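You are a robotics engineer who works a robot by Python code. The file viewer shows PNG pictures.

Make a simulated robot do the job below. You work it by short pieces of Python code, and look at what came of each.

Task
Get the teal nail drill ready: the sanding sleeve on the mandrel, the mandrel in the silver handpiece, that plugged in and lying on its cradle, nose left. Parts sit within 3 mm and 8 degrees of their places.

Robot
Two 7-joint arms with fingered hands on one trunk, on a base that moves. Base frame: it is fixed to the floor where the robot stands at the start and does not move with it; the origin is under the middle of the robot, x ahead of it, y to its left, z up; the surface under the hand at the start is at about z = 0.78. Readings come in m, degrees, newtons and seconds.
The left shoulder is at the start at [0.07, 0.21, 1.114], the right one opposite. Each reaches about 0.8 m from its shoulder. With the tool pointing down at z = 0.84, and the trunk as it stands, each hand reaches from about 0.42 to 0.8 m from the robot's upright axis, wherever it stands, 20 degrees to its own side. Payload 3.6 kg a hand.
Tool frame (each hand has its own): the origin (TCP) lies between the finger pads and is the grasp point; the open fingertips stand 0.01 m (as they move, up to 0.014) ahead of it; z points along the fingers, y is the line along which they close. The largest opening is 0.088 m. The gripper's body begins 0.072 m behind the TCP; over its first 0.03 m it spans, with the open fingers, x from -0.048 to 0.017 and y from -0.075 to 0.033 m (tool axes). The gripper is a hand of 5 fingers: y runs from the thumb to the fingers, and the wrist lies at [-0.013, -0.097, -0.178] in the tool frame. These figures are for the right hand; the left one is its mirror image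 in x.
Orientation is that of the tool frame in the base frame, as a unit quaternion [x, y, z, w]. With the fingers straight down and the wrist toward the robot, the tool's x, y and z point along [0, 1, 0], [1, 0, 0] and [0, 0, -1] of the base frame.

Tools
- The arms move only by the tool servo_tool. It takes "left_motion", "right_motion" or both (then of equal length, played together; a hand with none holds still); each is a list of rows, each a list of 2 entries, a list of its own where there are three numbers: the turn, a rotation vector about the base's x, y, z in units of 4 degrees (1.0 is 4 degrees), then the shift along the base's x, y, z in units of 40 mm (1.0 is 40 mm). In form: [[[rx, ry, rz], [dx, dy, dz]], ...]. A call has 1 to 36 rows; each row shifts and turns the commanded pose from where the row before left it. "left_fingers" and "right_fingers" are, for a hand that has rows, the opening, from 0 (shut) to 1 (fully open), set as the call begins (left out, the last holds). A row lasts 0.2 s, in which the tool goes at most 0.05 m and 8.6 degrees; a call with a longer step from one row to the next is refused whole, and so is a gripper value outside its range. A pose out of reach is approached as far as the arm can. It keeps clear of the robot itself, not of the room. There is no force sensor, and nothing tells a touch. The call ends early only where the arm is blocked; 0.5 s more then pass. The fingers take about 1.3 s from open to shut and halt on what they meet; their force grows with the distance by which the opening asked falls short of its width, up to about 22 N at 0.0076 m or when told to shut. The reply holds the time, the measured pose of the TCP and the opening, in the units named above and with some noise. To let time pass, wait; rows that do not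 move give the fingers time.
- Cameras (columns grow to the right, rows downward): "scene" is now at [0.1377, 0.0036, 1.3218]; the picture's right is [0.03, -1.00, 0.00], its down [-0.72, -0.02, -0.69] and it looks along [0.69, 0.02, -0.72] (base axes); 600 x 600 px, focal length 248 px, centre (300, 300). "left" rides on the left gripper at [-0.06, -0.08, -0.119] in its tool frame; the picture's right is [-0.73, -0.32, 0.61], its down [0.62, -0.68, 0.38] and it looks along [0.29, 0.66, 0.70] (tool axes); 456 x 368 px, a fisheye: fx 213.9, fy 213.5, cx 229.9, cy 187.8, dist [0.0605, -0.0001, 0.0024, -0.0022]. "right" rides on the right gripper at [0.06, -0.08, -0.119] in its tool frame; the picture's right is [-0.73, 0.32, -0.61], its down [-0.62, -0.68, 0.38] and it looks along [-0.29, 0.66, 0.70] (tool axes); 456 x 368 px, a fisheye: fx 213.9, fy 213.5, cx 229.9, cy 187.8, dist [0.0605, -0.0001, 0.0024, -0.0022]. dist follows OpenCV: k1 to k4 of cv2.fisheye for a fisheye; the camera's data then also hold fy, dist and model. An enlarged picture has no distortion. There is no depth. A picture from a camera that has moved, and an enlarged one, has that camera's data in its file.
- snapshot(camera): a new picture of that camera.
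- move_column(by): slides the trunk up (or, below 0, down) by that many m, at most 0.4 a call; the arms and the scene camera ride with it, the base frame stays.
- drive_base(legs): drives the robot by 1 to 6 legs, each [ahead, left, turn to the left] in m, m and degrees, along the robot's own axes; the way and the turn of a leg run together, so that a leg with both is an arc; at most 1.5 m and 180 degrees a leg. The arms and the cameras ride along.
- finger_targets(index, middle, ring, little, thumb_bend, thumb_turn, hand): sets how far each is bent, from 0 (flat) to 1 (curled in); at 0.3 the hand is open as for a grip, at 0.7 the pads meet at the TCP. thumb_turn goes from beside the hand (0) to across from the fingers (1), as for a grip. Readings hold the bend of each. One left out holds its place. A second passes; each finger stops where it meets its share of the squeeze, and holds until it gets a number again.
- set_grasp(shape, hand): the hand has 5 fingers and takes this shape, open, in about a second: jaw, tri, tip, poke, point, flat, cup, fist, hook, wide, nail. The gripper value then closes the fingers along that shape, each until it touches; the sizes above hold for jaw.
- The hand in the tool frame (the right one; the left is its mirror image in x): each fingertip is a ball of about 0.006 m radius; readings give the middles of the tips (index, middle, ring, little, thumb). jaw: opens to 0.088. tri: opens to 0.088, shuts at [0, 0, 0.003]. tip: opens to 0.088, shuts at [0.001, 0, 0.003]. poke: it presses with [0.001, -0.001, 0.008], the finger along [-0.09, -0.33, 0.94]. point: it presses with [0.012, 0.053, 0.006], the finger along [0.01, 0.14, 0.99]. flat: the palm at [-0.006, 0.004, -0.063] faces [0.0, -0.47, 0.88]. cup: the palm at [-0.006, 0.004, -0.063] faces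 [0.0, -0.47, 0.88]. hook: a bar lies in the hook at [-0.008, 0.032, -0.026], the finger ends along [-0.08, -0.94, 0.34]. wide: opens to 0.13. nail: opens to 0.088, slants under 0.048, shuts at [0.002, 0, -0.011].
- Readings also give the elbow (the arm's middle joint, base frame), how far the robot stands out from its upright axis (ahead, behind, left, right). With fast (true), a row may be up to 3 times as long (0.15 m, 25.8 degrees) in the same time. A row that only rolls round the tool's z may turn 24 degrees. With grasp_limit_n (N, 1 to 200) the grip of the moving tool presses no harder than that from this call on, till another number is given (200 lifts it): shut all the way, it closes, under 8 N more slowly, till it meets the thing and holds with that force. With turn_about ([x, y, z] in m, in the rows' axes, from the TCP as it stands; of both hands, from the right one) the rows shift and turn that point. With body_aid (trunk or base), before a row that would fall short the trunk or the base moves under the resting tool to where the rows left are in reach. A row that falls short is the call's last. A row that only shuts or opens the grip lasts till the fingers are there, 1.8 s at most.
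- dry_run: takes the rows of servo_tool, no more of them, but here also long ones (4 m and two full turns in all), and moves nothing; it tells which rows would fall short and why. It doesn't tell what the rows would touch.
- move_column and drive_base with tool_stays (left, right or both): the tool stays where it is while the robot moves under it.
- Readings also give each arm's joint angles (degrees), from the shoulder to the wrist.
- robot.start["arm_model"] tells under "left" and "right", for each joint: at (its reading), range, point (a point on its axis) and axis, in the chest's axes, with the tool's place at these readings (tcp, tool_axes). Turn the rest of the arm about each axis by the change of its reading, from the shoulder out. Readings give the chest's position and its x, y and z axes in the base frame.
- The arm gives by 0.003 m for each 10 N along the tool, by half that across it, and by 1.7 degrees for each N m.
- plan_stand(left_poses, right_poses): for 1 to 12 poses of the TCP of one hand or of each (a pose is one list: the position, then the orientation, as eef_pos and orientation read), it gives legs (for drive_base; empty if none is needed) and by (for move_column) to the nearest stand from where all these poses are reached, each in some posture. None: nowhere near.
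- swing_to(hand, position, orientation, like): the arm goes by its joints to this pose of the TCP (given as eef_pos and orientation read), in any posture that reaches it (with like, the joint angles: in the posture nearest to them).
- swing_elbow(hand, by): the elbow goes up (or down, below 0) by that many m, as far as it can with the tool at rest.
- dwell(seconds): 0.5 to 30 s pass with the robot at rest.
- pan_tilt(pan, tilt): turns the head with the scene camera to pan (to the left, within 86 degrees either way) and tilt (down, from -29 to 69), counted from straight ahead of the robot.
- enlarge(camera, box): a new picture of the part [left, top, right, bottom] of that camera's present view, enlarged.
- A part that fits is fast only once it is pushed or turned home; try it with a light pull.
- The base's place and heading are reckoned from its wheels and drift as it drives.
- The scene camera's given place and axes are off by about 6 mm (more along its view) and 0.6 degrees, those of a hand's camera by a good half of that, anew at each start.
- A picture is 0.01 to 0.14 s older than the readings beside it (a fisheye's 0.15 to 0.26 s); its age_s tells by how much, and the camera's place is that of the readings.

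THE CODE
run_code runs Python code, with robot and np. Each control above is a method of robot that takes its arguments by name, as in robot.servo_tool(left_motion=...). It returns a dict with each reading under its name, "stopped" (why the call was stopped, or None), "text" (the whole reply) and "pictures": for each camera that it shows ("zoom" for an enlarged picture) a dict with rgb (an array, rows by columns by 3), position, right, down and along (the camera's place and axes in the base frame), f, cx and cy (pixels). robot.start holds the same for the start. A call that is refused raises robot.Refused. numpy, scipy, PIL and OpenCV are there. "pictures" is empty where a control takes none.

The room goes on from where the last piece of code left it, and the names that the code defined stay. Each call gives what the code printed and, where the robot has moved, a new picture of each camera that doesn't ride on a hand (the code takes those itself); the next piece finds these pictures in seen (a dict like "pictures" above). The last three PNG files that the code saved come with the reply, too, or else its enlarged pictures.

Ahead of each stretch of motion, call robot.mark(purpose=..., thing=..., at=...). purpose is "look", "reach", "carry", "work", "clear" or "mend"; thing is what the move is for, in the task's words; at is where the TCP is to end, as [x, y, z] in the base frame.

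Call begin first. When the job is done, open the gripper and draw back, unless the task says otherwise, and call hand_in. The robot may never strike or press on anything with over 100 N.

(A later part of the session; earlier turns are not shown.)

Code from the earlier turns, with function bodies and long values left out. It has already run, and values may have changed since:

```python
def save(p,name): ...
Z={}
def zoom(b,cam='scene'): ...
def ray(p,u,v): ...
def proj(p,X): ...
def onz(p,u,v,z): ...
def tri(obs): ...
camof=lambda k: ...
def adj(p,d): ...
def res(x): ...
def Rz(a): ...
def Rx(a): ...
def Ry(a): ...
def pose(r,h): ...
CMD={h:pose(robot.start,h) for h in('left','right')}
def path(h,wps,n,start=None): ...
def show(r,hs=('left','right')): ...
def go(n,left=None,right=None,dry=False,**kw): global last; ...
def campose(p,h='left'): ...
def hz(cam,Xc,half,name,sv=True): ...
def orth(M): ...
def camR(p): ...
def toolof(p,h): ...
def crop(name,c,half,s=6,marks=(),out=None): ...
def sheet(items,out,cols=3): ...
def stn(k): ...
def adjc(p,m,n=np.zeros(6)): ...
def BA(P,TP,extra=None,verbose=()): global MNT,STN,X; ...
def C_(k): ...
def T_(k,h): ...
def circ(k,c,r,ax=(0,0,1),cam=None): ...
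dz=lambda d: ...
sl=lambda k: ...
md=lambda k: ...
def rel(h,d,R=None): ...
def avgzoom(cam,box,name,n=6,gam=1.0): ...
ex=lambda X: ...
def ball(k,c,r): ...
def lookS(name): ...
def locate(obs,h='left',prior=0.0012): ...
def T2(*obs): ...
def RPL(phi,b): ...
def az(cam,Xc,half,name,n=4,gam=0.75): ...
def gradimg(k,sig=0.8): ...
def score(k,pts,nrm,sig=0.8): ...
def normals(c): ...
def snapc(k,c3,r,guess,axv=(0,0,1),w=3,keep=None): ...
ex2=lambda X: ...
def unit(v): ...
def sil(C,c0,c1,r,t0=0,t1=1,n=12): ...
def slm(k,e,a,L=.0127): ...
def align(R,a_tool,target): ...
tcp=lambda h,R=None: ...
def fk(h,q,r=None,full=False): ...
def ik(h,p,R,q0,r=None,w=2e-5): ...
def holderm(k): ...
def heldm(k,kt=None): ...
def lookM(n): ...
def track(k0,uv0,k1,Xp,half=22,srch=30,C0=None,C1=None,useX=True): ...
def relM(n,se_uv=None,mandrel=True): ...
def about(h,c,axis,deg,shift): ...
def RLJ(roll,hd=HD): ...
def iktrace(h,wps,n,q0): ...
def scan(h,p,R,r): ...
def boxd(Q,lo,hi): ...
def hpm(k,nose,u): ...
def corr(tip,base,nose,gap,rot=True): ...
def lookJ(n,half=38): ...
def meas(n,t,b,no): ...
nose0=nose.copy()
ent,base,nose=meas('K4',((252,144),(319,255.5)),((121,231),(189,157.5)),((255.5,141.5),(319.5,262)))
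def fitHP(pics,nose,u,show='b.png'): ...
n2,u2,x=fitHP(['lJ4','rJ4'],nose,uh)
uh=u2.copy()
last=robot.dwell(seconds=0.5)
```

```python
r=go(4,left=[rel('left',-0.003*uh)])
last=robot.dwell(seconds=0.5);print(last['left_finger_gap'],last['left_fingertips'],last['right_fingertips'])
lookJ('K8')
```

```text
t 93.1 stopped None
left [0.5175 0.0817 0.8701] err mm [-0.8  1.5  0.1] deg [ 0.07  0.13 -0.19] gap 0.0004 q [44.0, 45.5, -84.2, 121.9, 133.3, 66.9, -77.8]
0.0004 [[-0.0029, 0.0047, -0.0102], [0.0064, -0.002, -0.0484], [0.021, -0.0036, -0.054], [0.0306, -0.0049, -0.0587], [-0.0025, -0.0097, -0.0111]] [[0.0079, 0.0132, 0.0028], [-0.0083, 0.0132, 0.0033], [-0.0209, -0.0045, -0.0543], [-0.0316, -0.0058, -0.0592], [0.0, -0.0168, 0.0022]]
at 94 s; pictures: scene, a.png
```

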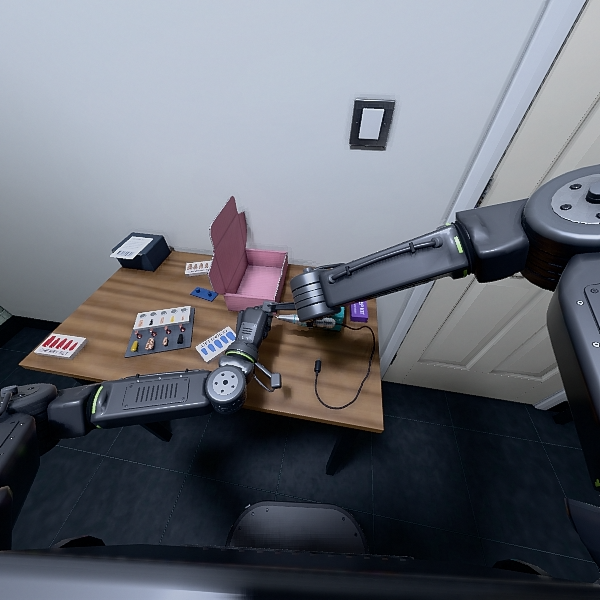

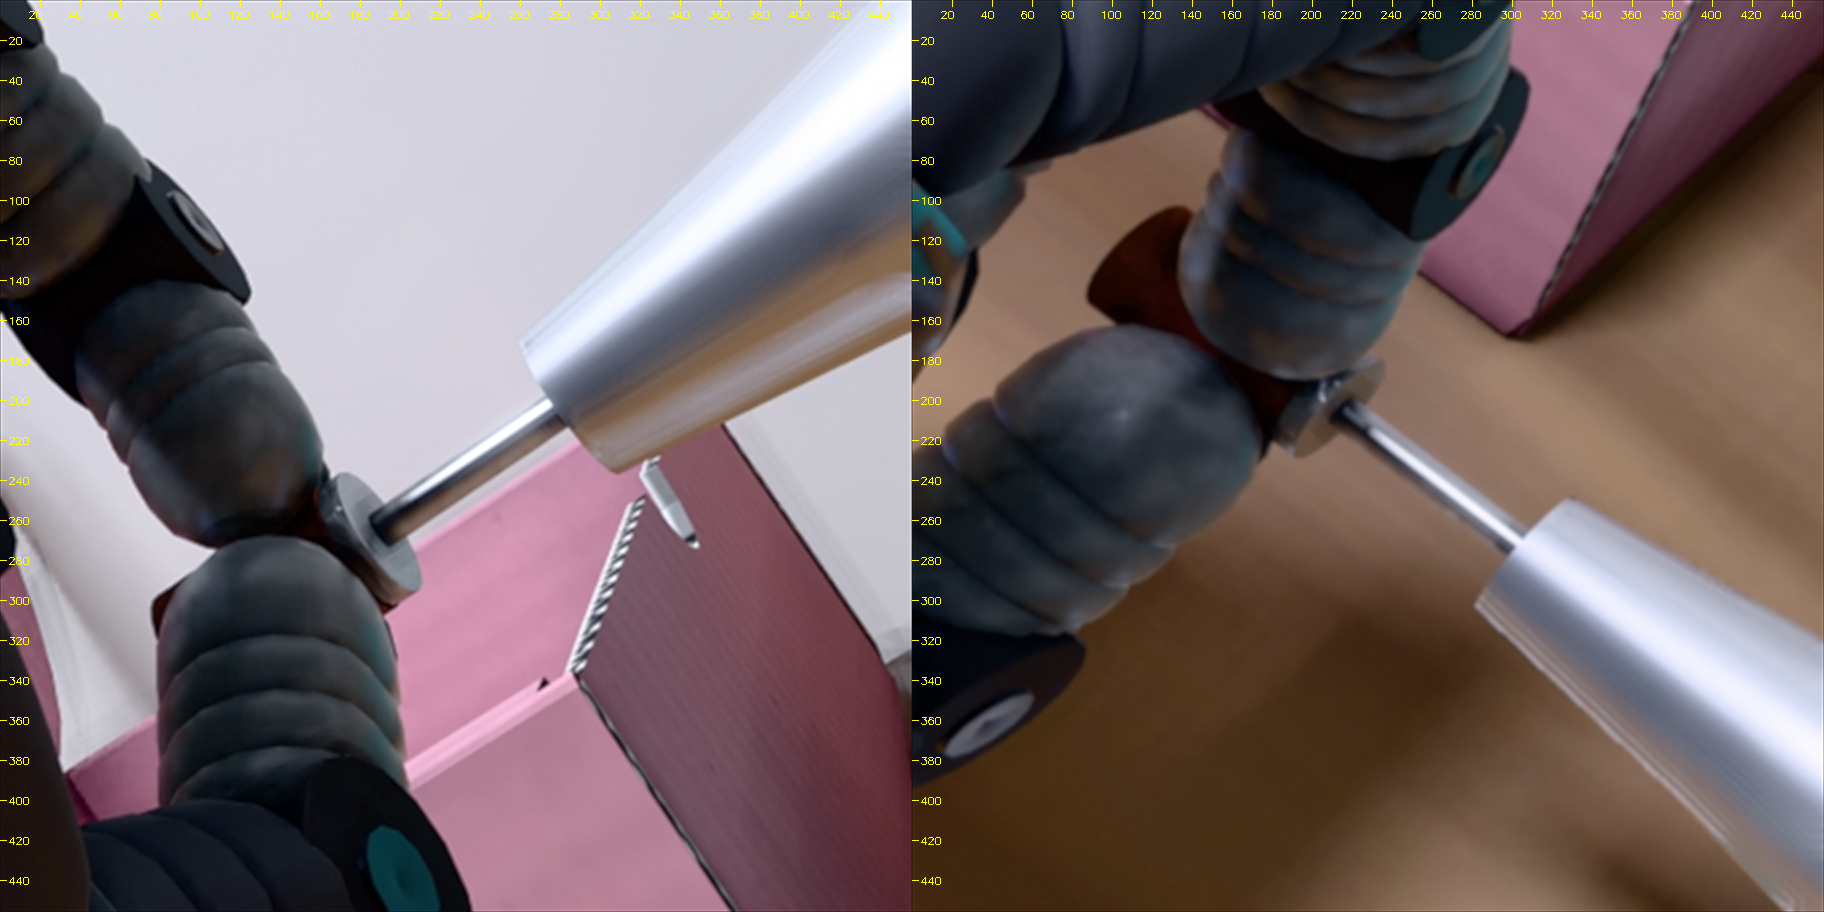

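```python
r=go(5,left=[rel('left',-0.003*uh)],grasp_limit_n=8)
last=robot.dwell(seconds=0.5);print(last['left_finger_gap'],last['left_fingertips'],last['right_fingertips'])
lookJ('K9')
```

```text
t 94.9 stopped None
left [0.5183 0.0787 0.87  ] err mm [ 0.3  1.4 -0. ] deg [ 0.12  0.24 -0.08] gap 0.0005 q [44.0, 44.8, -84.3, 121.8, 133.4, 67.3, -78.2]
0.0005 [[-0.0029, 0.0047, -0.0102], [0.0068, -0.0036, -0.0458], [0.021, -0.0035, -0.0515], [0.0302, -0.0068, -0.0557], [-0.0025, -0.0097, -0.0111]] [[0.0079, 0.0132, 0.0028], [-0.0083, 0.0132, 0.0033], [-0.0209, -0.0045, -0.0543], [-0.0316, -0.0058, -0.0592], [0.0, -0.0168, 0.0022]]
at 95 s; pictures: scene, a.png
```

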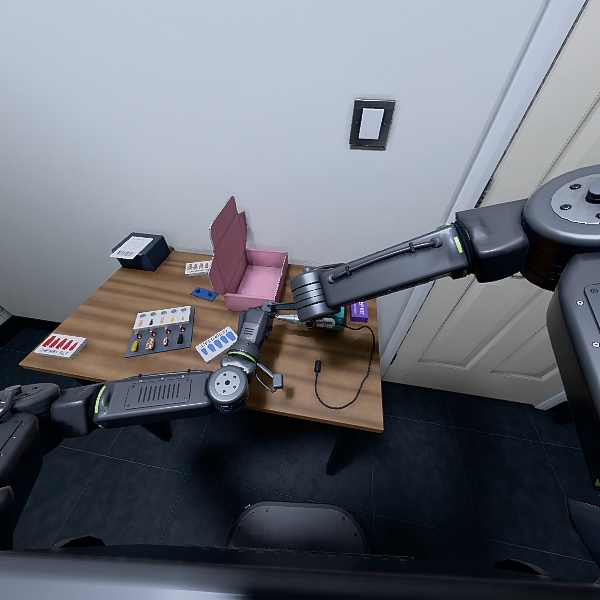

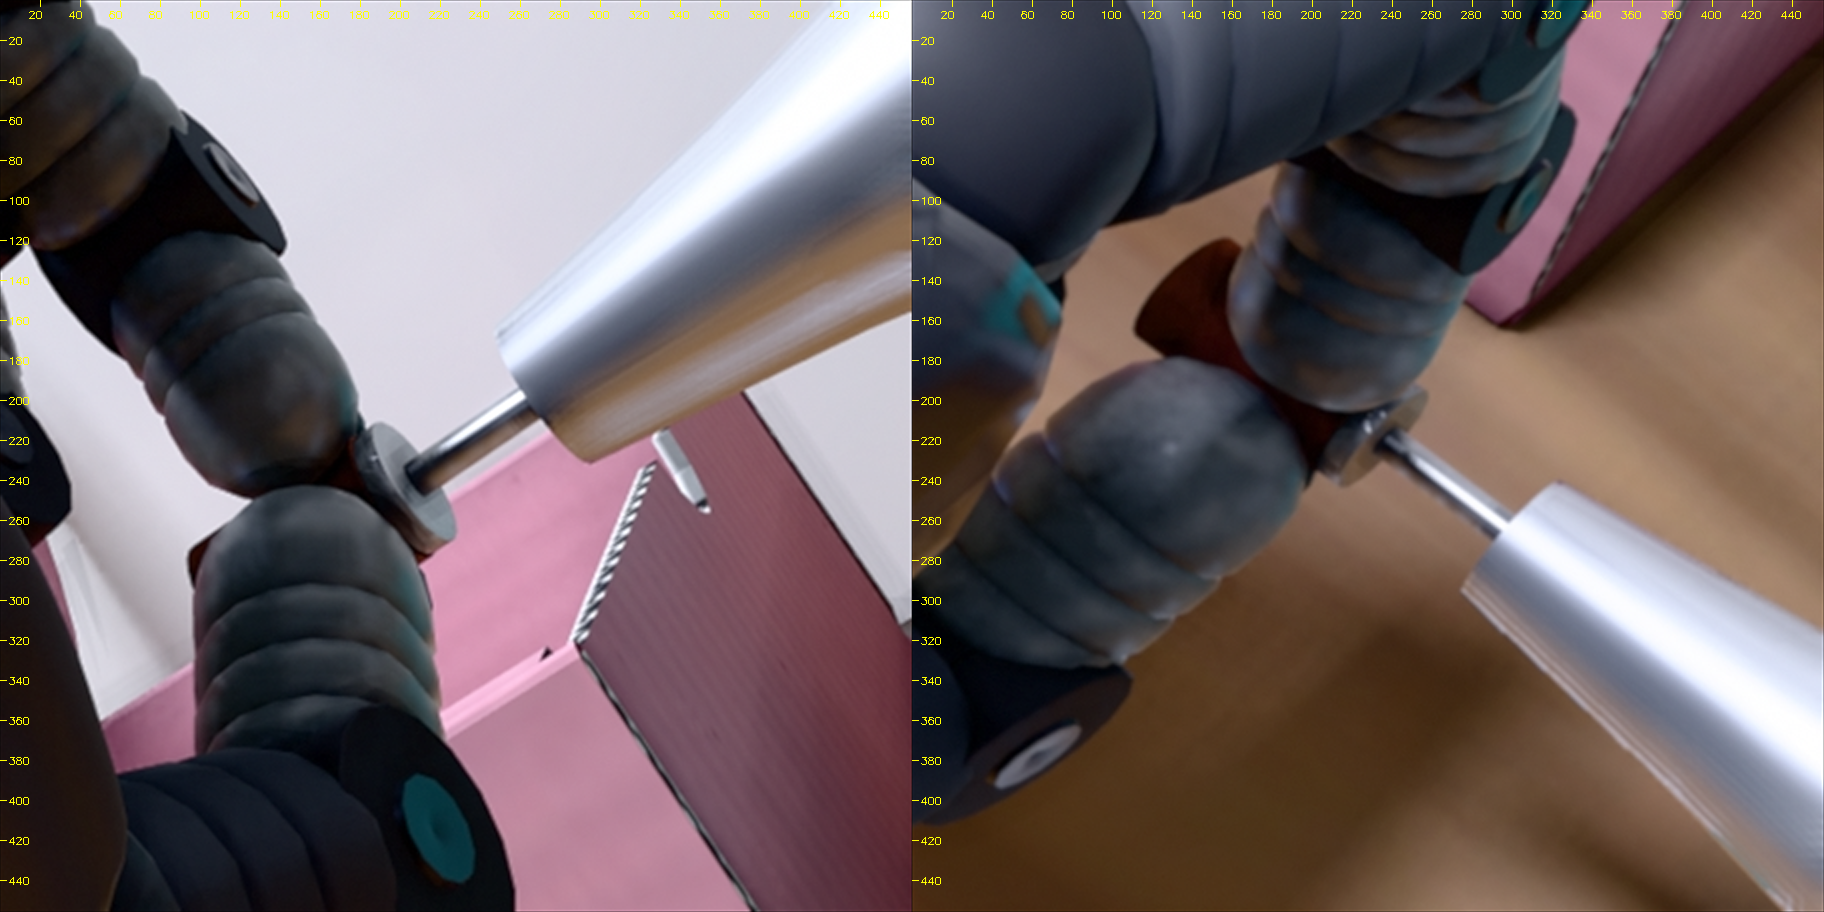

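```python
r=go(5,left=[rel('left',-0.0035*uh)])
last=robot.dwell(seconds=0.5);print(last['left_finger_gap'],last['left_fingertips'],last['right_fingertips'])
lookJ('K10')
```

```text
t 96.5 stopped None
left [0.5173 0.0752 0.8705] err mm [-0.3  1.4  0.4] deg [ 0.07  0.06 -0.  ] gap 0.0005 q [43.9, 44.4, -84.3, 121.9, 133.4, 67.7, -78.5]
0.0005 [[-0.0029, 0.0047, -0.0102], [0.0068, -0.0036, -0.0458], [0.021, -0.0035, -0.0515], [0.0302, -0.0068, -0.0557], [-0.0025, -0.0097, -0.0111]] [[0.0079, 0.0132, 0.0028], [-0.0083, 0.0132, 0.0033], [-0.0209, -0.0045, -0.0543], [-0.0316, -0.0058, -0.0592], [-0.0009, -0.0156, 0.0016]]
at 97 s; pictures: scene, a.png
```

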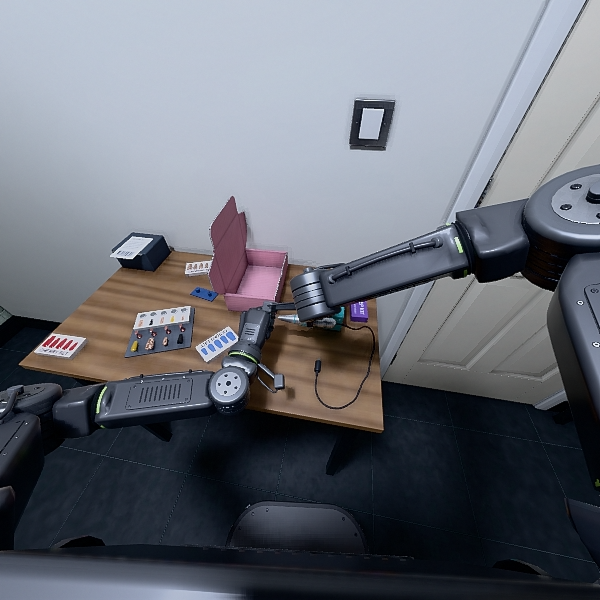

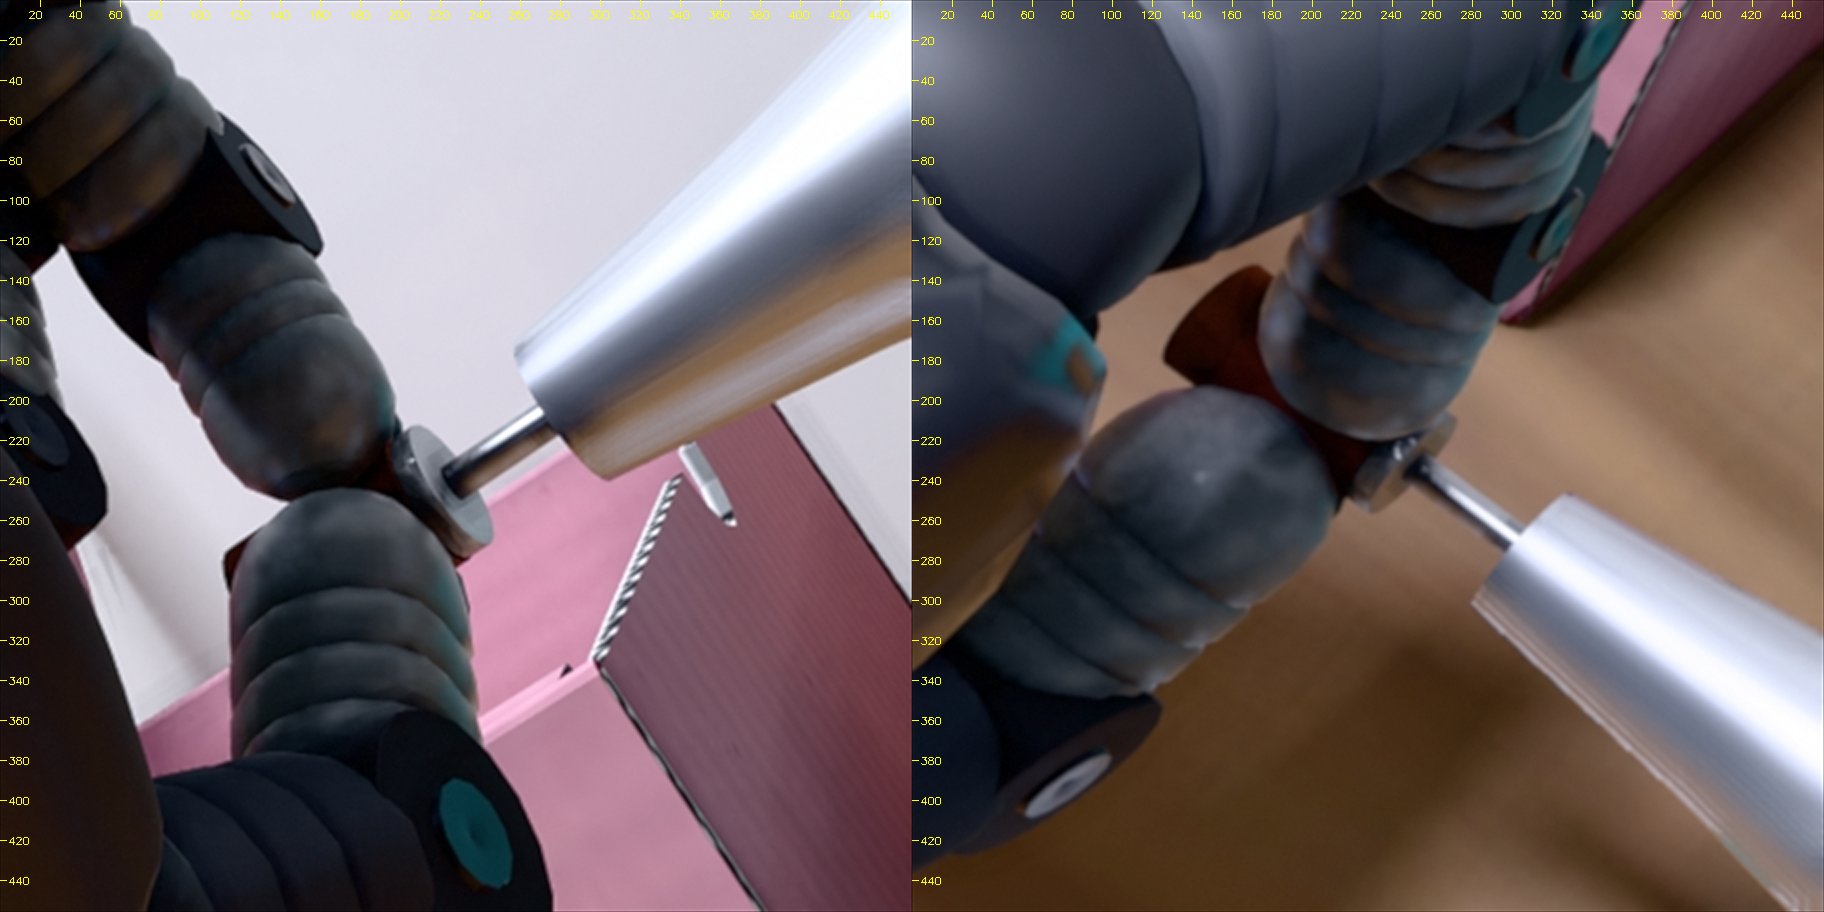

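```python
r=go(5,left=[rel('left',-0.0035*uh)])
last=robot.dwell(seconds=0.5);print(last['left_finger_gap'],last['left_fingertips'],last['right_fingertips'])
lookJ('K11')
```

```text
t 98.4 stopped None
left [0.5162 0.072  0.87  ] err mm [-0.9  1.7 -0.1] deg [ 0.07  0.06 -0.  ] gap 0.0005 q [43.8, 43.8, -84.3, 121.7, 133.3, 67.9, -78.8]
0.0005 [[-0.0029, 0.0047, -0.0102], [0.0068, -0.0036, -0.0458], [0.021, -0.0035, -0.0515], [0.0302, -0.0068, -0.0557], [-0.0025, -0.0097, -0.0111]] [[0.0084, 0.0125, 0.0035], [-0.0083, 0.0132, 0.0033], [-0.0209, -0.0045, -0.0543], [-0.0316, -0.0058, -0.0592], [-0.0009, -0.0156, 0.0016]]
at 99 s; pictures: scene, a.png
```

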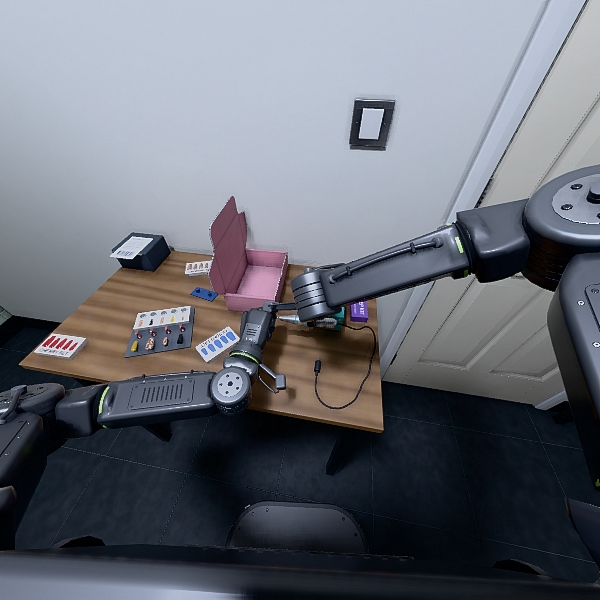

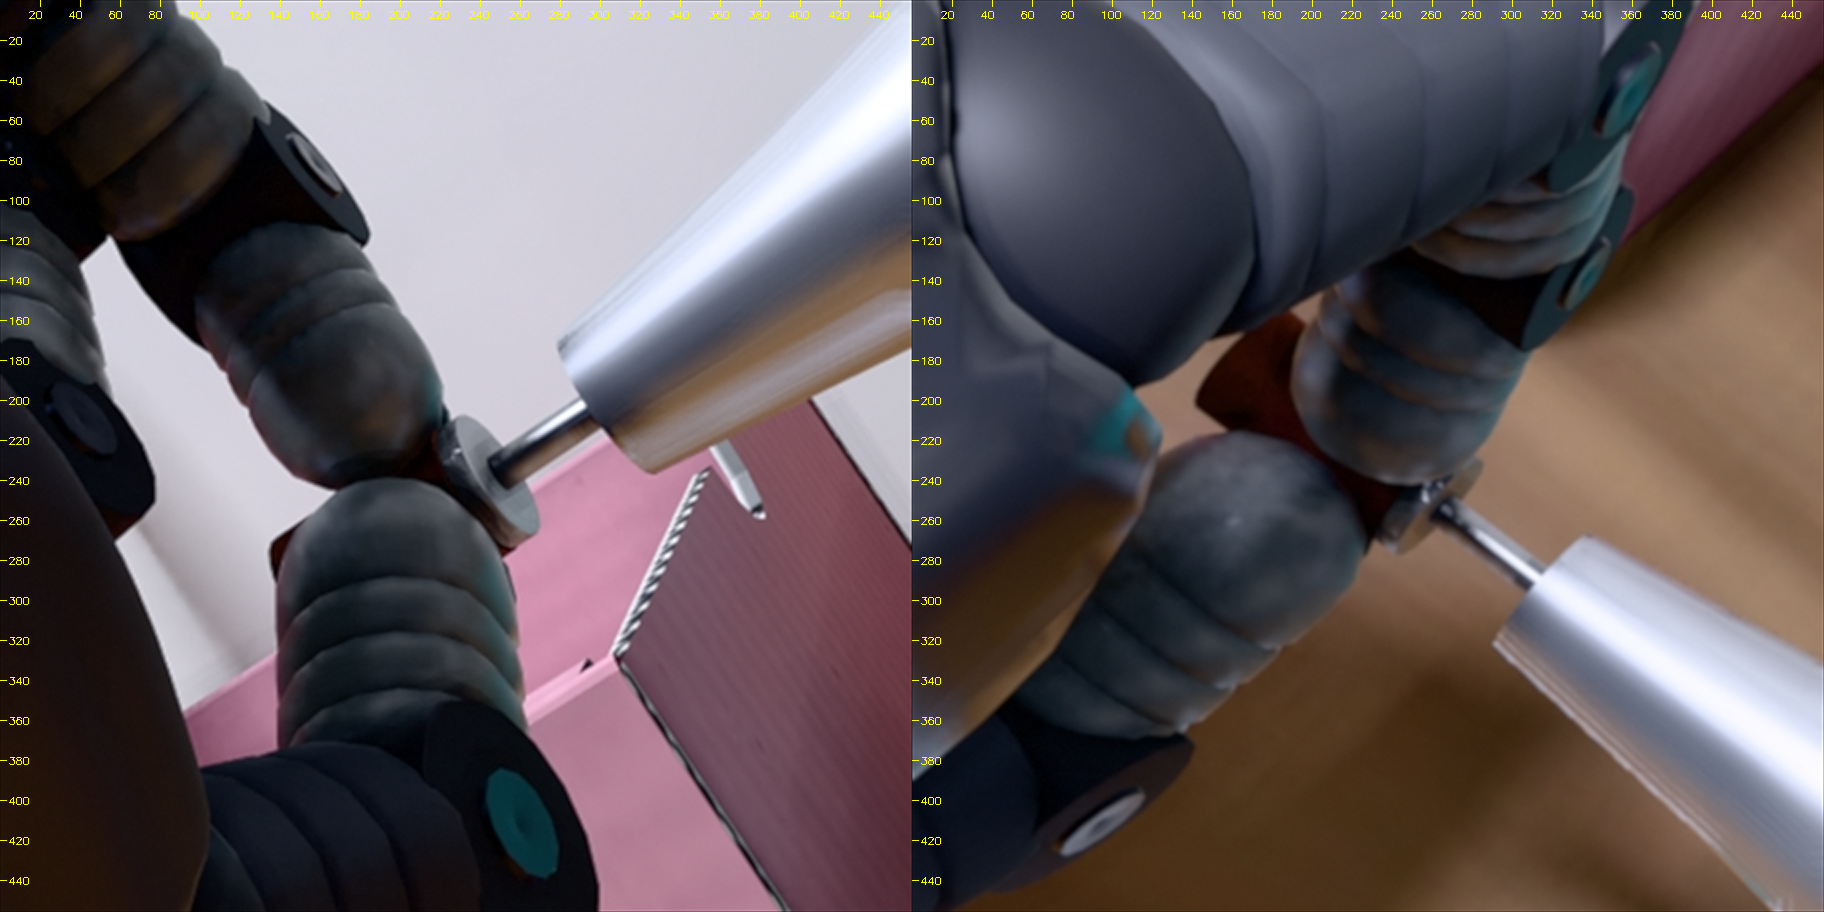

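```python
ent,base,nose=meas('K11',((296,205),(312,289)),((249,235),(264,256)),((303,204),(316,295)))
print('visible',(base-nose)@uh,'nose moved',nose-nose0)
p,R=T_('lK11','left');c=CMD['left'][0]+(base-p)
tg=about('left',c,uh,10,-0.0025*uh)
d=go(5,left=[tg],dry=True);assert 'every row' in d['text']
r=go(6,left=[tg],grasp_limit_n=11)
last=robot.dwell(seconds=0.5);print(last['left_finger_gap'],last['left_fingertips'],last['right_fingertips'],last['right_eef_pos'])
J=nose+0.005*uh;lookJ('K12')
```

```text
[[0.0002, 0.0002], [0.0001, 0.0001], [0.0003, 0.0003]]
visible 0.007795919560927109 nose moved [-0.0018 -0.0048 -0.0032]
every row is in reach
left fingertips at the last pose, as now bent (base frame): [[0.512, 0.066, 0.88], [0.483, 0.083, 0.899], [0.481, 0.098, 0.901], [0.478, 0.108, 0.902], [0.502, 0.068, 0.871]]
t 100.5 stopped None
left [0.5181 0.0704 0.8702] err mm [1.7 2.5 0.8] deg [ 0.03 -0.42  0.2 ] gap 0.0005 q [47.2, 44.1, -82.4, 125.1, 149.5, 68.9, -86.1]
0.0005 [[-0.0029, 0.0047, -0.0102], [0.0068, -0.0036, -0.0448], [0.0215, -0.0056, -0.0519], [0.0302, -0.0068, -0.0557], [-0.0025, -0.0097, -0.0111]] [[0.0073, 0.0122, 0.0032], [-0.0083, 0.0132, 0.0033], [-0.0209, -0.0045, -0.0543], [-0.0316, -0.0058, -0.0592], [0.001, -0.0157, 0.003]] [0.5026, -0.0159, 0.875]
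at 101 s; pictures: scene, a.png
```

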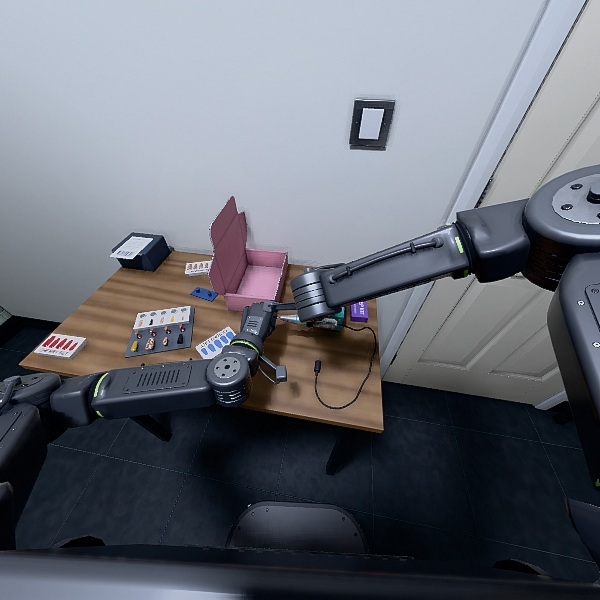

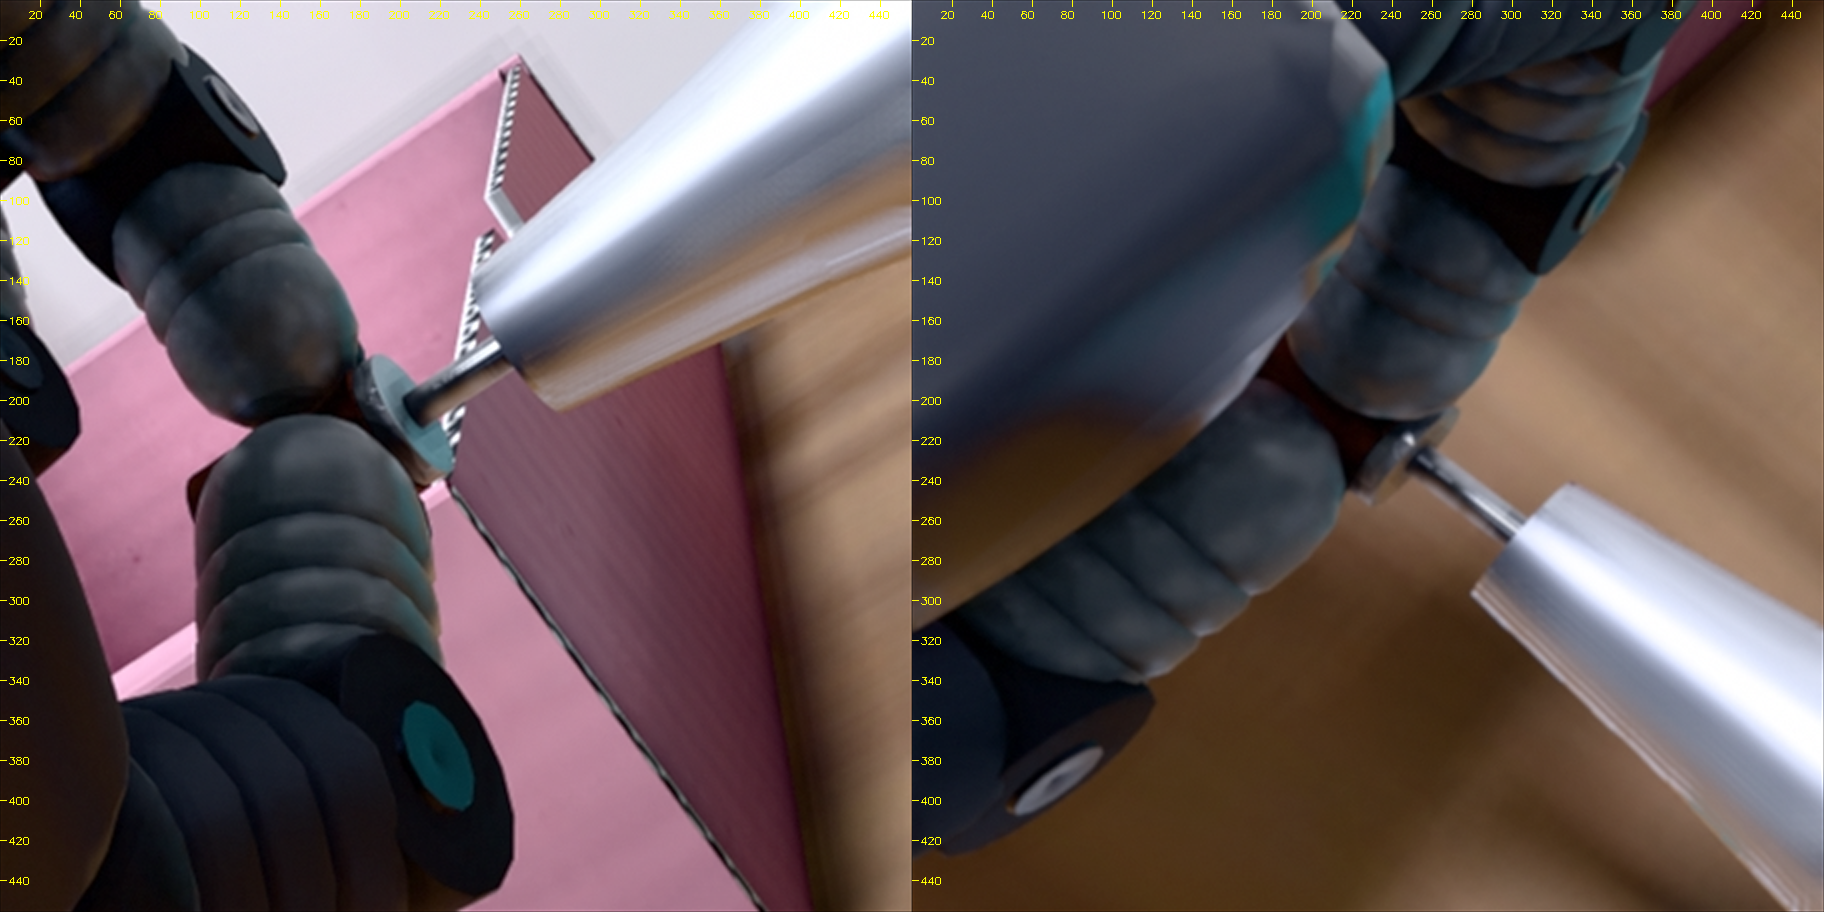

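```python
lookJ('U0')
robot.mark(purpose='work',thing='mandrel (light pull test)',at=list(CMD['left'][0]+uh*0.009))
go(4,left=[rel('left',uh*0.009)])
robot.dwell(seconds=0.5)
J=J+uh*0.002
az('left',J,38,'lU1',n=2,gam=0.85);az('right',J,38,'rU1',n=2,gam=0.85)
sheet([('lU0',(228,228),228,1),('rU0',(228,228),228,1),('lU1',(228,228),228,1),('rU1',(228,228),228,1)],'b.png',2)
```

```text
t 102.3 stopped None
left [0.5168 0.0765 0.8692] err mm [-0.6 -0.3 -0.1] deg [ 0.   -0.17  0.08] gap 0.0005 q [47.0, 45.2, -82.3, 125.4, 149.5, 68.0, -85.6]
at 103 s; pictures: scene, a.png, b.png
```

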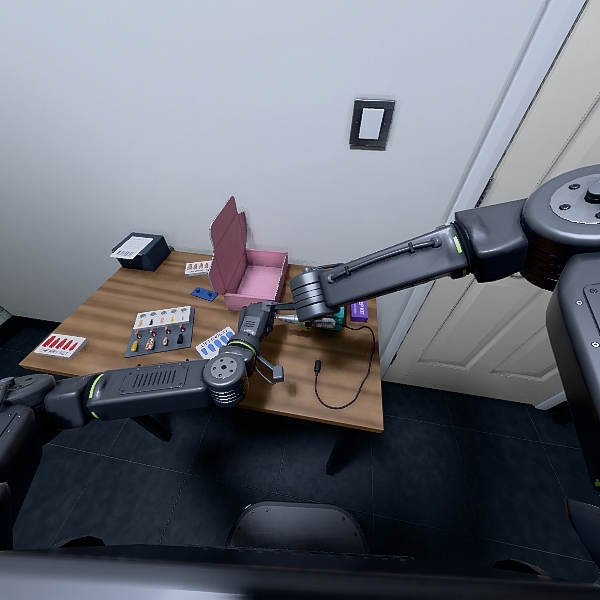

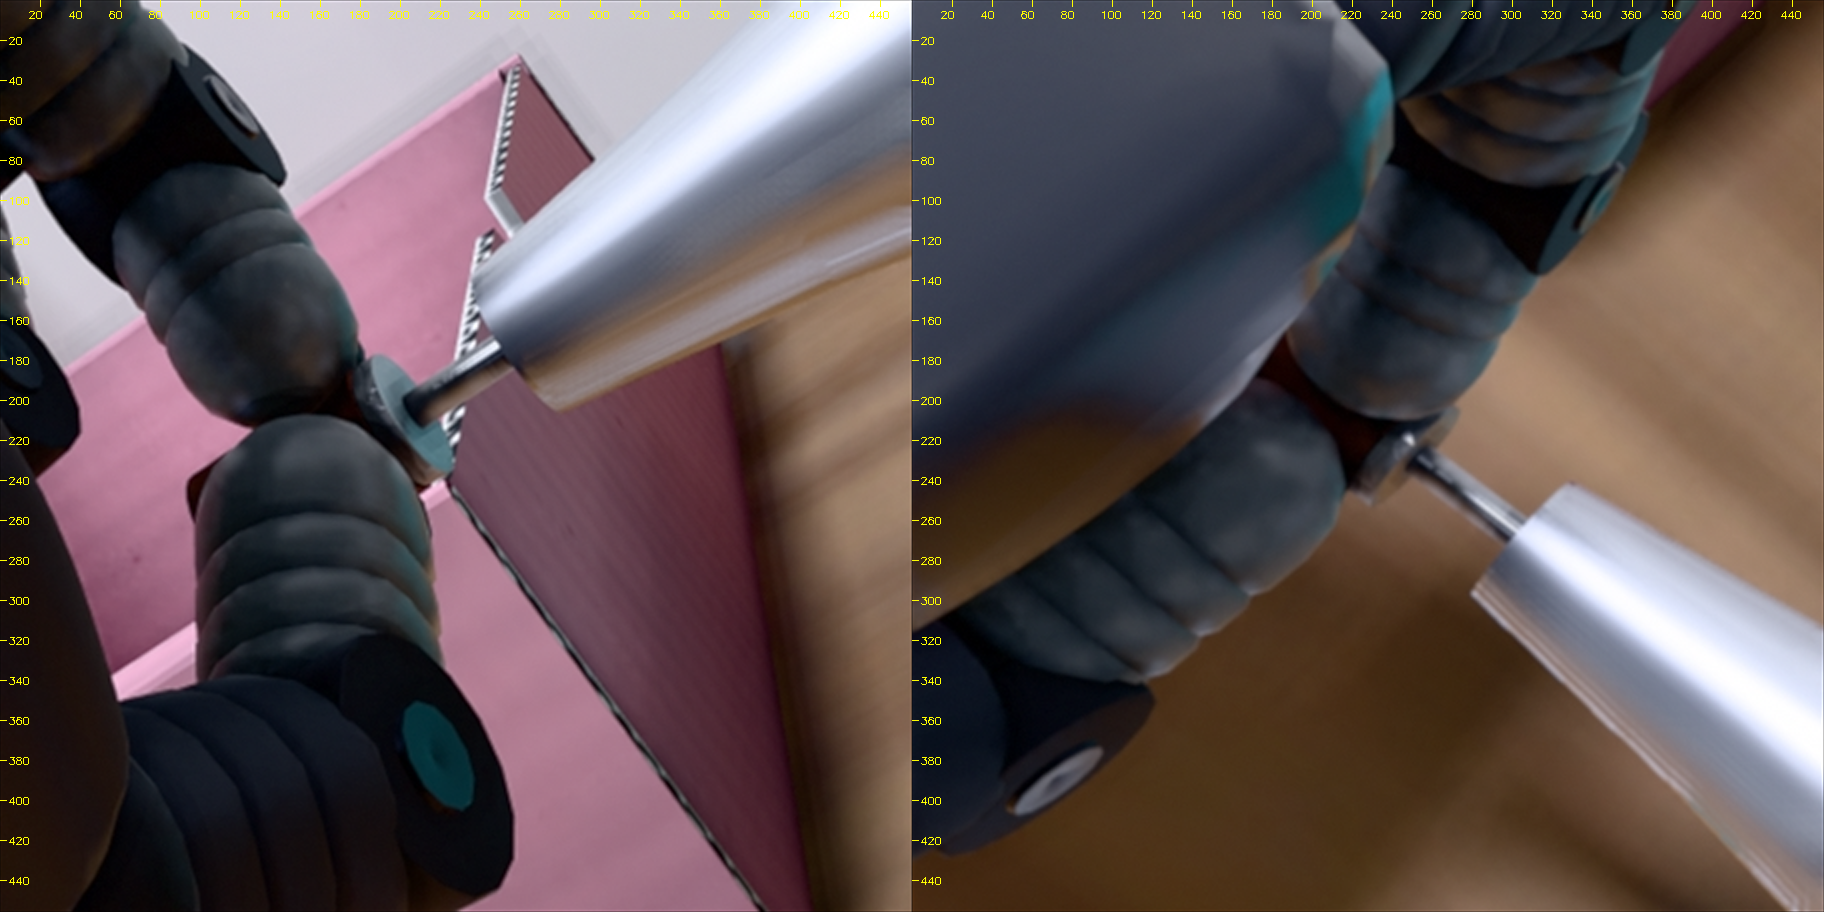

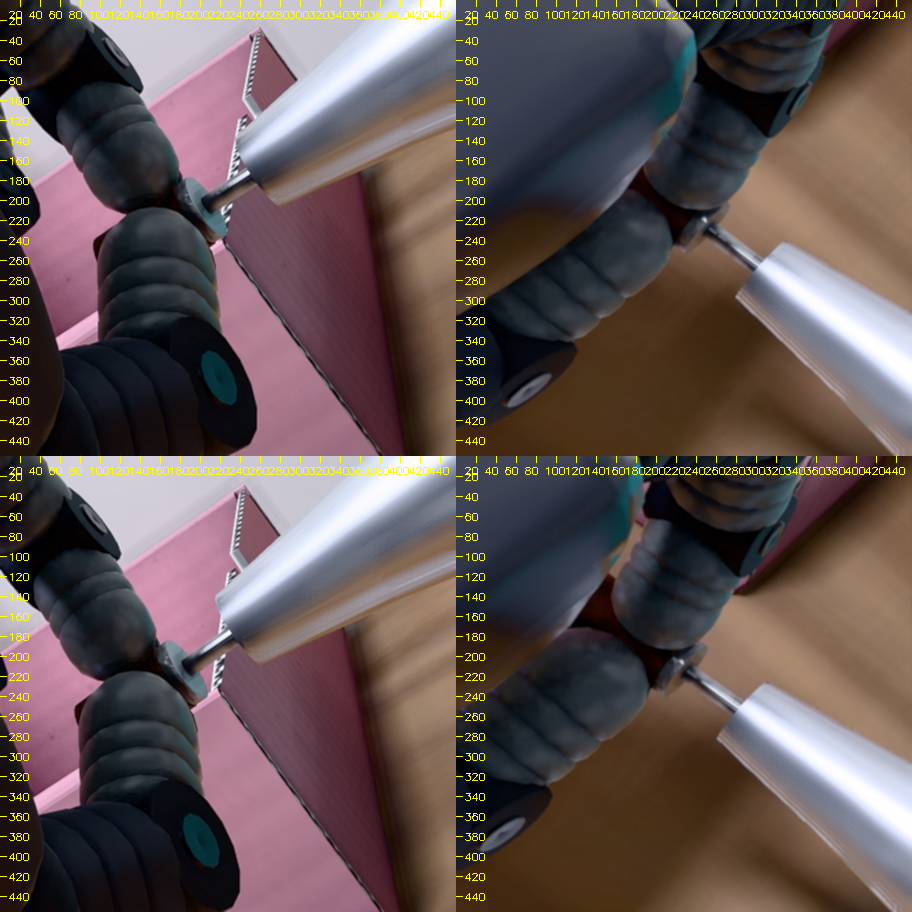

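```python
for k in ['rK4','rK8','rK10','rK11','rK12','rU0','rU1']:
    z=Z[k];st=z['st']
    print(k,[ (h,pose(st,h)[0].round(4)) for h in ('left','right')], z['cx'],z['cy'],z['f'])
def tl(k,h,u,v):
    p,R=T_(k,h);o,d=ray(C_(k),u,v);return R.T@(o-p),R.T@d
a=tl('rU0','right',303,268);b=tl('rU1','right',741-456,710-456)
print(a,b,np.linalg.norm(a[1]-b[1])*0.2)
print(last.keys())
print(last['text'])
sheet([('rU0',(270,240),70,6),('rU1',(255,230),70,6),('lU0',(230,185),70,6),('lU1',(210,195),70,6)],'c.png',2)
```

```text
rK4 [('left', array([0.5209, 0.0916, 0.8708])), ('right', array([ 0.5017, -0.014 ,  0.8761]))] 784.5 382.8 962.1
rK8 [('left', array([0.5176, 0.0815, 0.8699])), ('right', array([ 0.5043, -0.0143,  0.8757]))] 773.1 389.0 972.6
rK10 [('left', array([0.5172, 0.0751, 0.8704])), ('right', array([ 0.5041, -0.0144,  0.8763]))] 774.8 384.0 976.2
rK11 [('left', array([0.5161, 0.0719, 0.8698])), ('right', array([ 0.5027, -0.0162,  0.875 ]))] 776.2 393.8 966.8
rK12 [('left', array([0.5181, 0.0705, 0.8703])), ('right', array([ 0.5026, -0.0159,  0.875 ]))] 761.1 369.4 996.9
rU0 [('left', array([0.5181, 0.0705, 0.8703])), ('right', array([ 0.5026, -0.0159,  0.875 ]))] 761.1 369.4 996.9
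rU1 [('left', array([0.5168, 0.0765, 0.8692])), ('right', array([ 0.5029, -0.013 ,  0.8758]))] 759.2 359.1 1005.7
(array([ 0.0594, -0.0788, -0.1198]), array([0.0942, 0.5226, 0.8474])) (array([ 0.0594, -0.0788, -0.1198]), array([0.1032, 0.5183, 0.8489])) 0.002005653839636719
dict_keys(['stopped', 'text', 'time', 'left_eef_pos', 'left_orientation', 'left_finger_gap', 'left_shape', 'left_bend', 'left_fingertips', 'left_joint angles', 'left_elbow', 'right_eef_pos', 'right_orientation', 'right_finger_gap', 'right_shape', 'right_bend', 'right_fingertips', 'right_joint angles', 'right_elbow', "left joints allow a turn about the tool's z of", 'trunk travel left (down, up)', 'robot x, y, heading', 'stands out', 'chest position', 'chest axes', 'head pan, tilt', 'pictures'])
time: 102.3
left_eef_pos: [0.5168, 0.0765, 0.8692]
left_orientation: [0.694, 0.607, 0.215, 0.322]
left_finger_gap: 0.0005
left_shape: nail
left_bend: [0.75, 0.99, 1.0, 1.0, 0.5, 1.0]
left_fingertips: [[-0.004, 0.0046, -0.0103], [0.0072, -0.0015, -0.0466], [0.0213, -0.0038, -0.0521], [0.031, -0.0055, -0.0575], [-0.0036, -0.0095, -0.0105]]
left_joint angles: [47.0, 45.2, -82.3, 125.4, 149.5, 68.0, -85.6]
left_elbow: [0.2466, 0.4088, 0.9532]
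right_eef_pos: [0.5029, -0.013, 0.8758]
right_orientation: [0.748, 0.663, 0.001, -0.001]
right_finger_gap: 0.0158
right_shape: tri
right_bend: [0.65, 0.64, 1.0, 1.0, 0.6, 1.0]
right_fingertips: [[0.0073, 0.0122, 0.0032], [-0.0083, 0.0132, 0.0033], [-0.0209, -0.0045, -0.0543], [-0.0316, -0.0058, -0.0592], [0.001, -0.0157, 0.003]]
right_joint angles: [109.5, 15.2, -121.6, 110.2, 60.1, -68.4, 112.3]
right_elbow: [0.3611, -0.2683, 1.1971]
left joints allow a turn about the tool's z of: [180.0, -50.0]
trunk travel left (down, up): [-0.646, 0.294]
robot x, y, heading: [-0.0014, 0.0008, -0.3]
stands out: [0.548, 0.267, 0.473, 0.332]
chest position: [0.0031, 0.0007, 1.1106]
chest axes: [[1.0, 0.0, -0.003], [0.0, 1.0, -0.0006], [0.003, 0.0006, 1.0]]
head pan, tilt: [1.9, 46.1]
at 103 s; pictures: c.png
```

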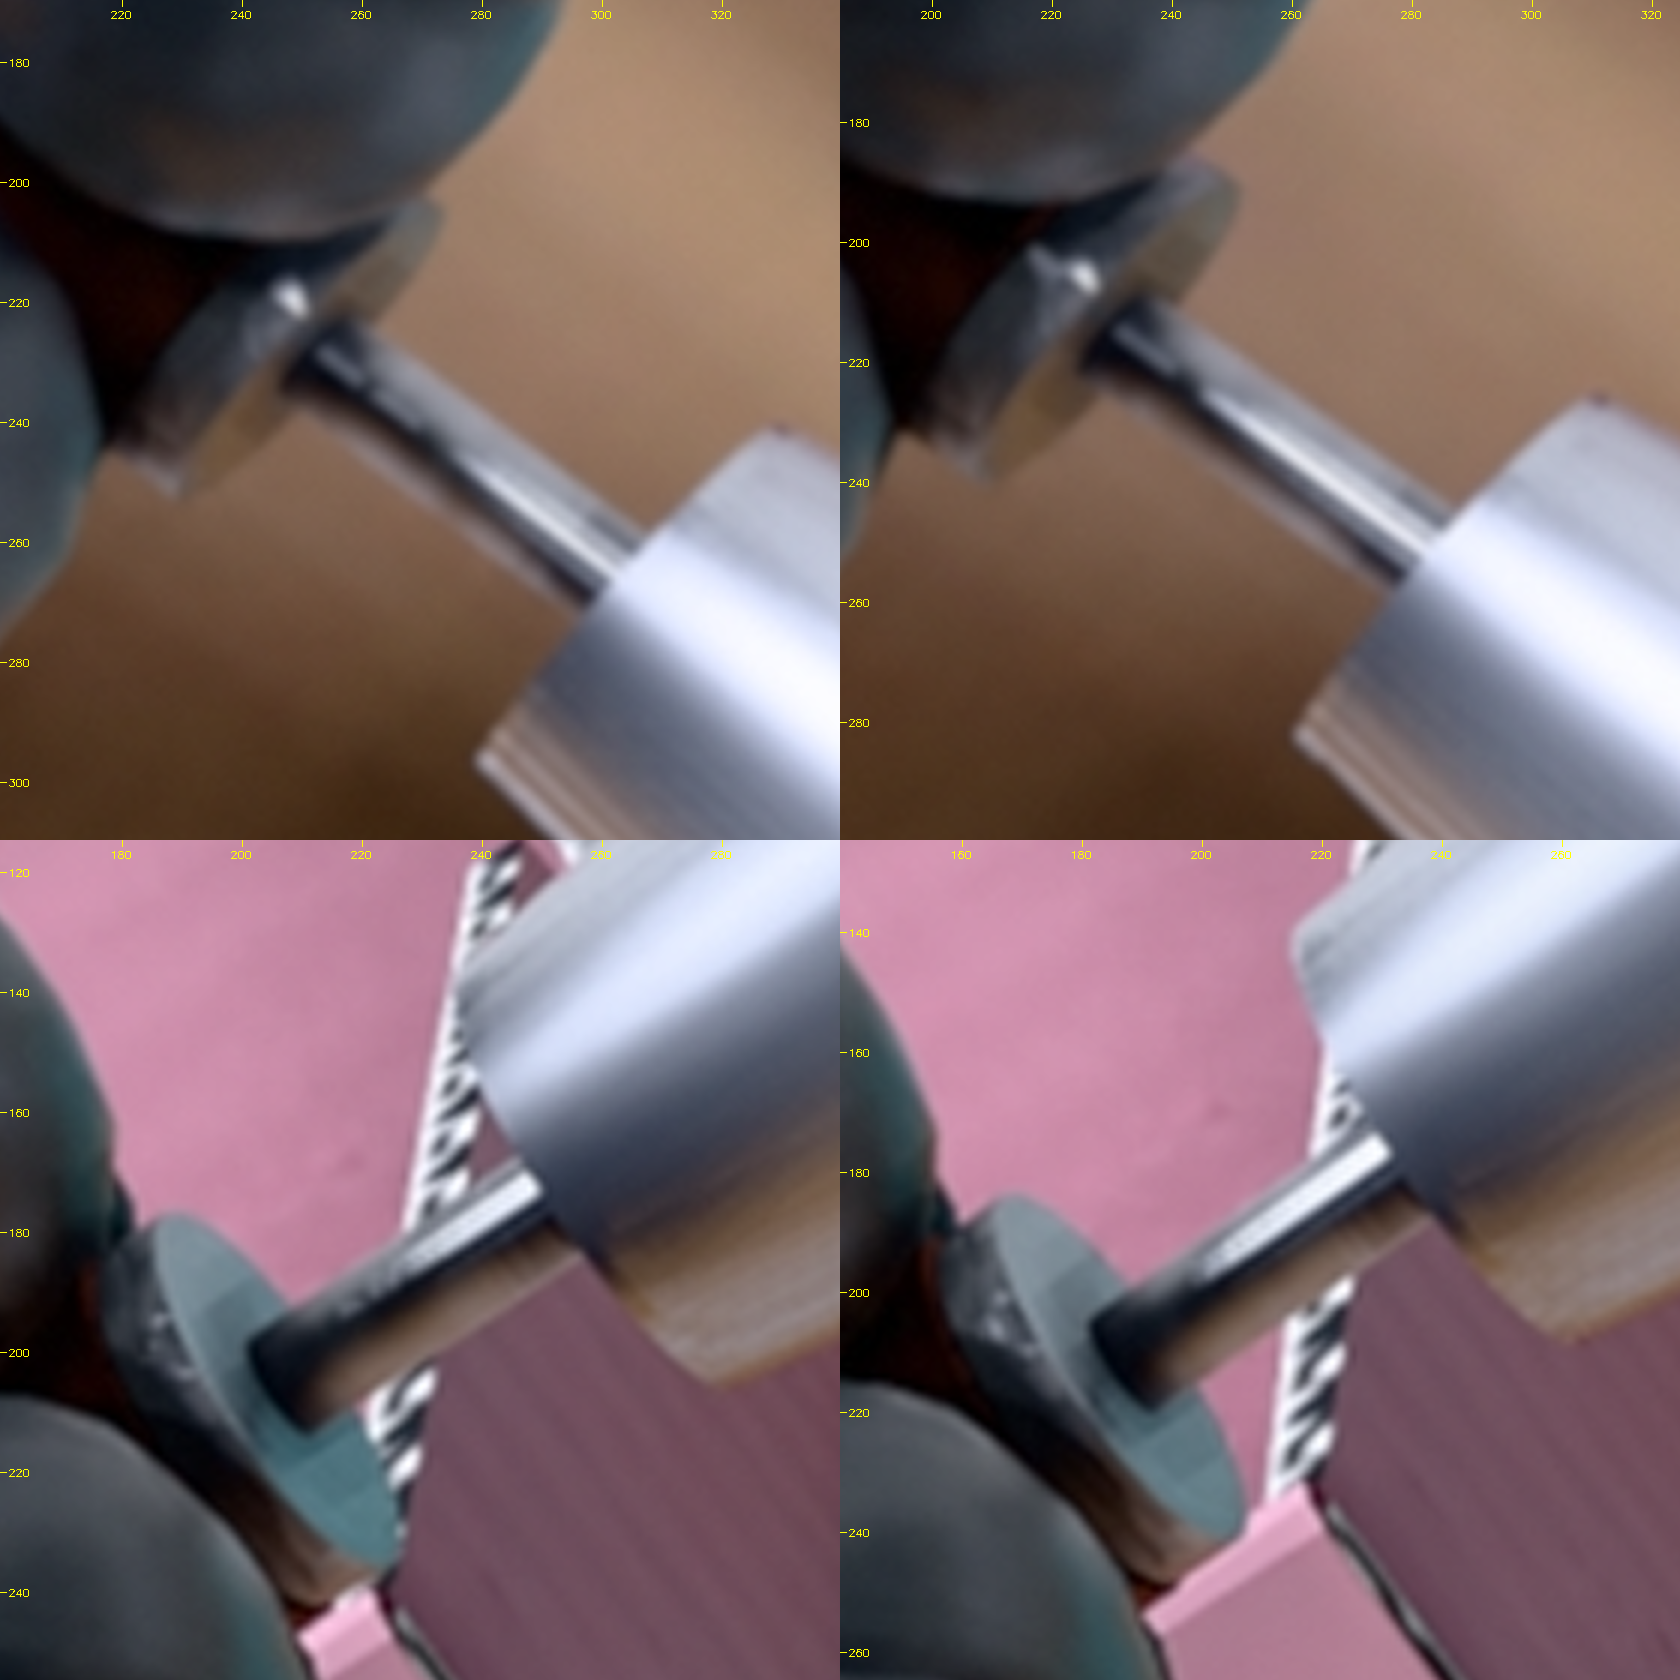

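```python
go(2,left=[rel('left',uh*0.0025)])
robot.dwell(seconds=0.5)
az('left',J,38,'lU2',n=3,gam=0.85);az('right',J,38,'rU2',n=3,gam=0.85)
show(last,['right'])
sheet([('rU1',(255,230),70,6),('rU2',(255,230),70,6),('lU1',(210,195),70,6),('lU2',(210,195),70,6)],'c.png',2)
```

```text
t 103.5 stopped None
left [0.5165 0.0795 0.8697] err mm [-1.2  0.2  0.4] deg [ 0.   -0.17  0.08] gap 0.0007 q [47.1, 45.6, -82.1, 125.4, 149.6, 67.6, -85.5]
t 103.5 stopped None
right [ 0.503  -0.0129  0.8758] err mm [ 2.3  0.5 -1.2] deg [ 0.16 -0.01  0.03] gap 0.0157 q [109.5, 15.1, -121.6, 110.2, 60.2, -68.4, 112.3]
at 104 s; pictures: scene, c.png
```

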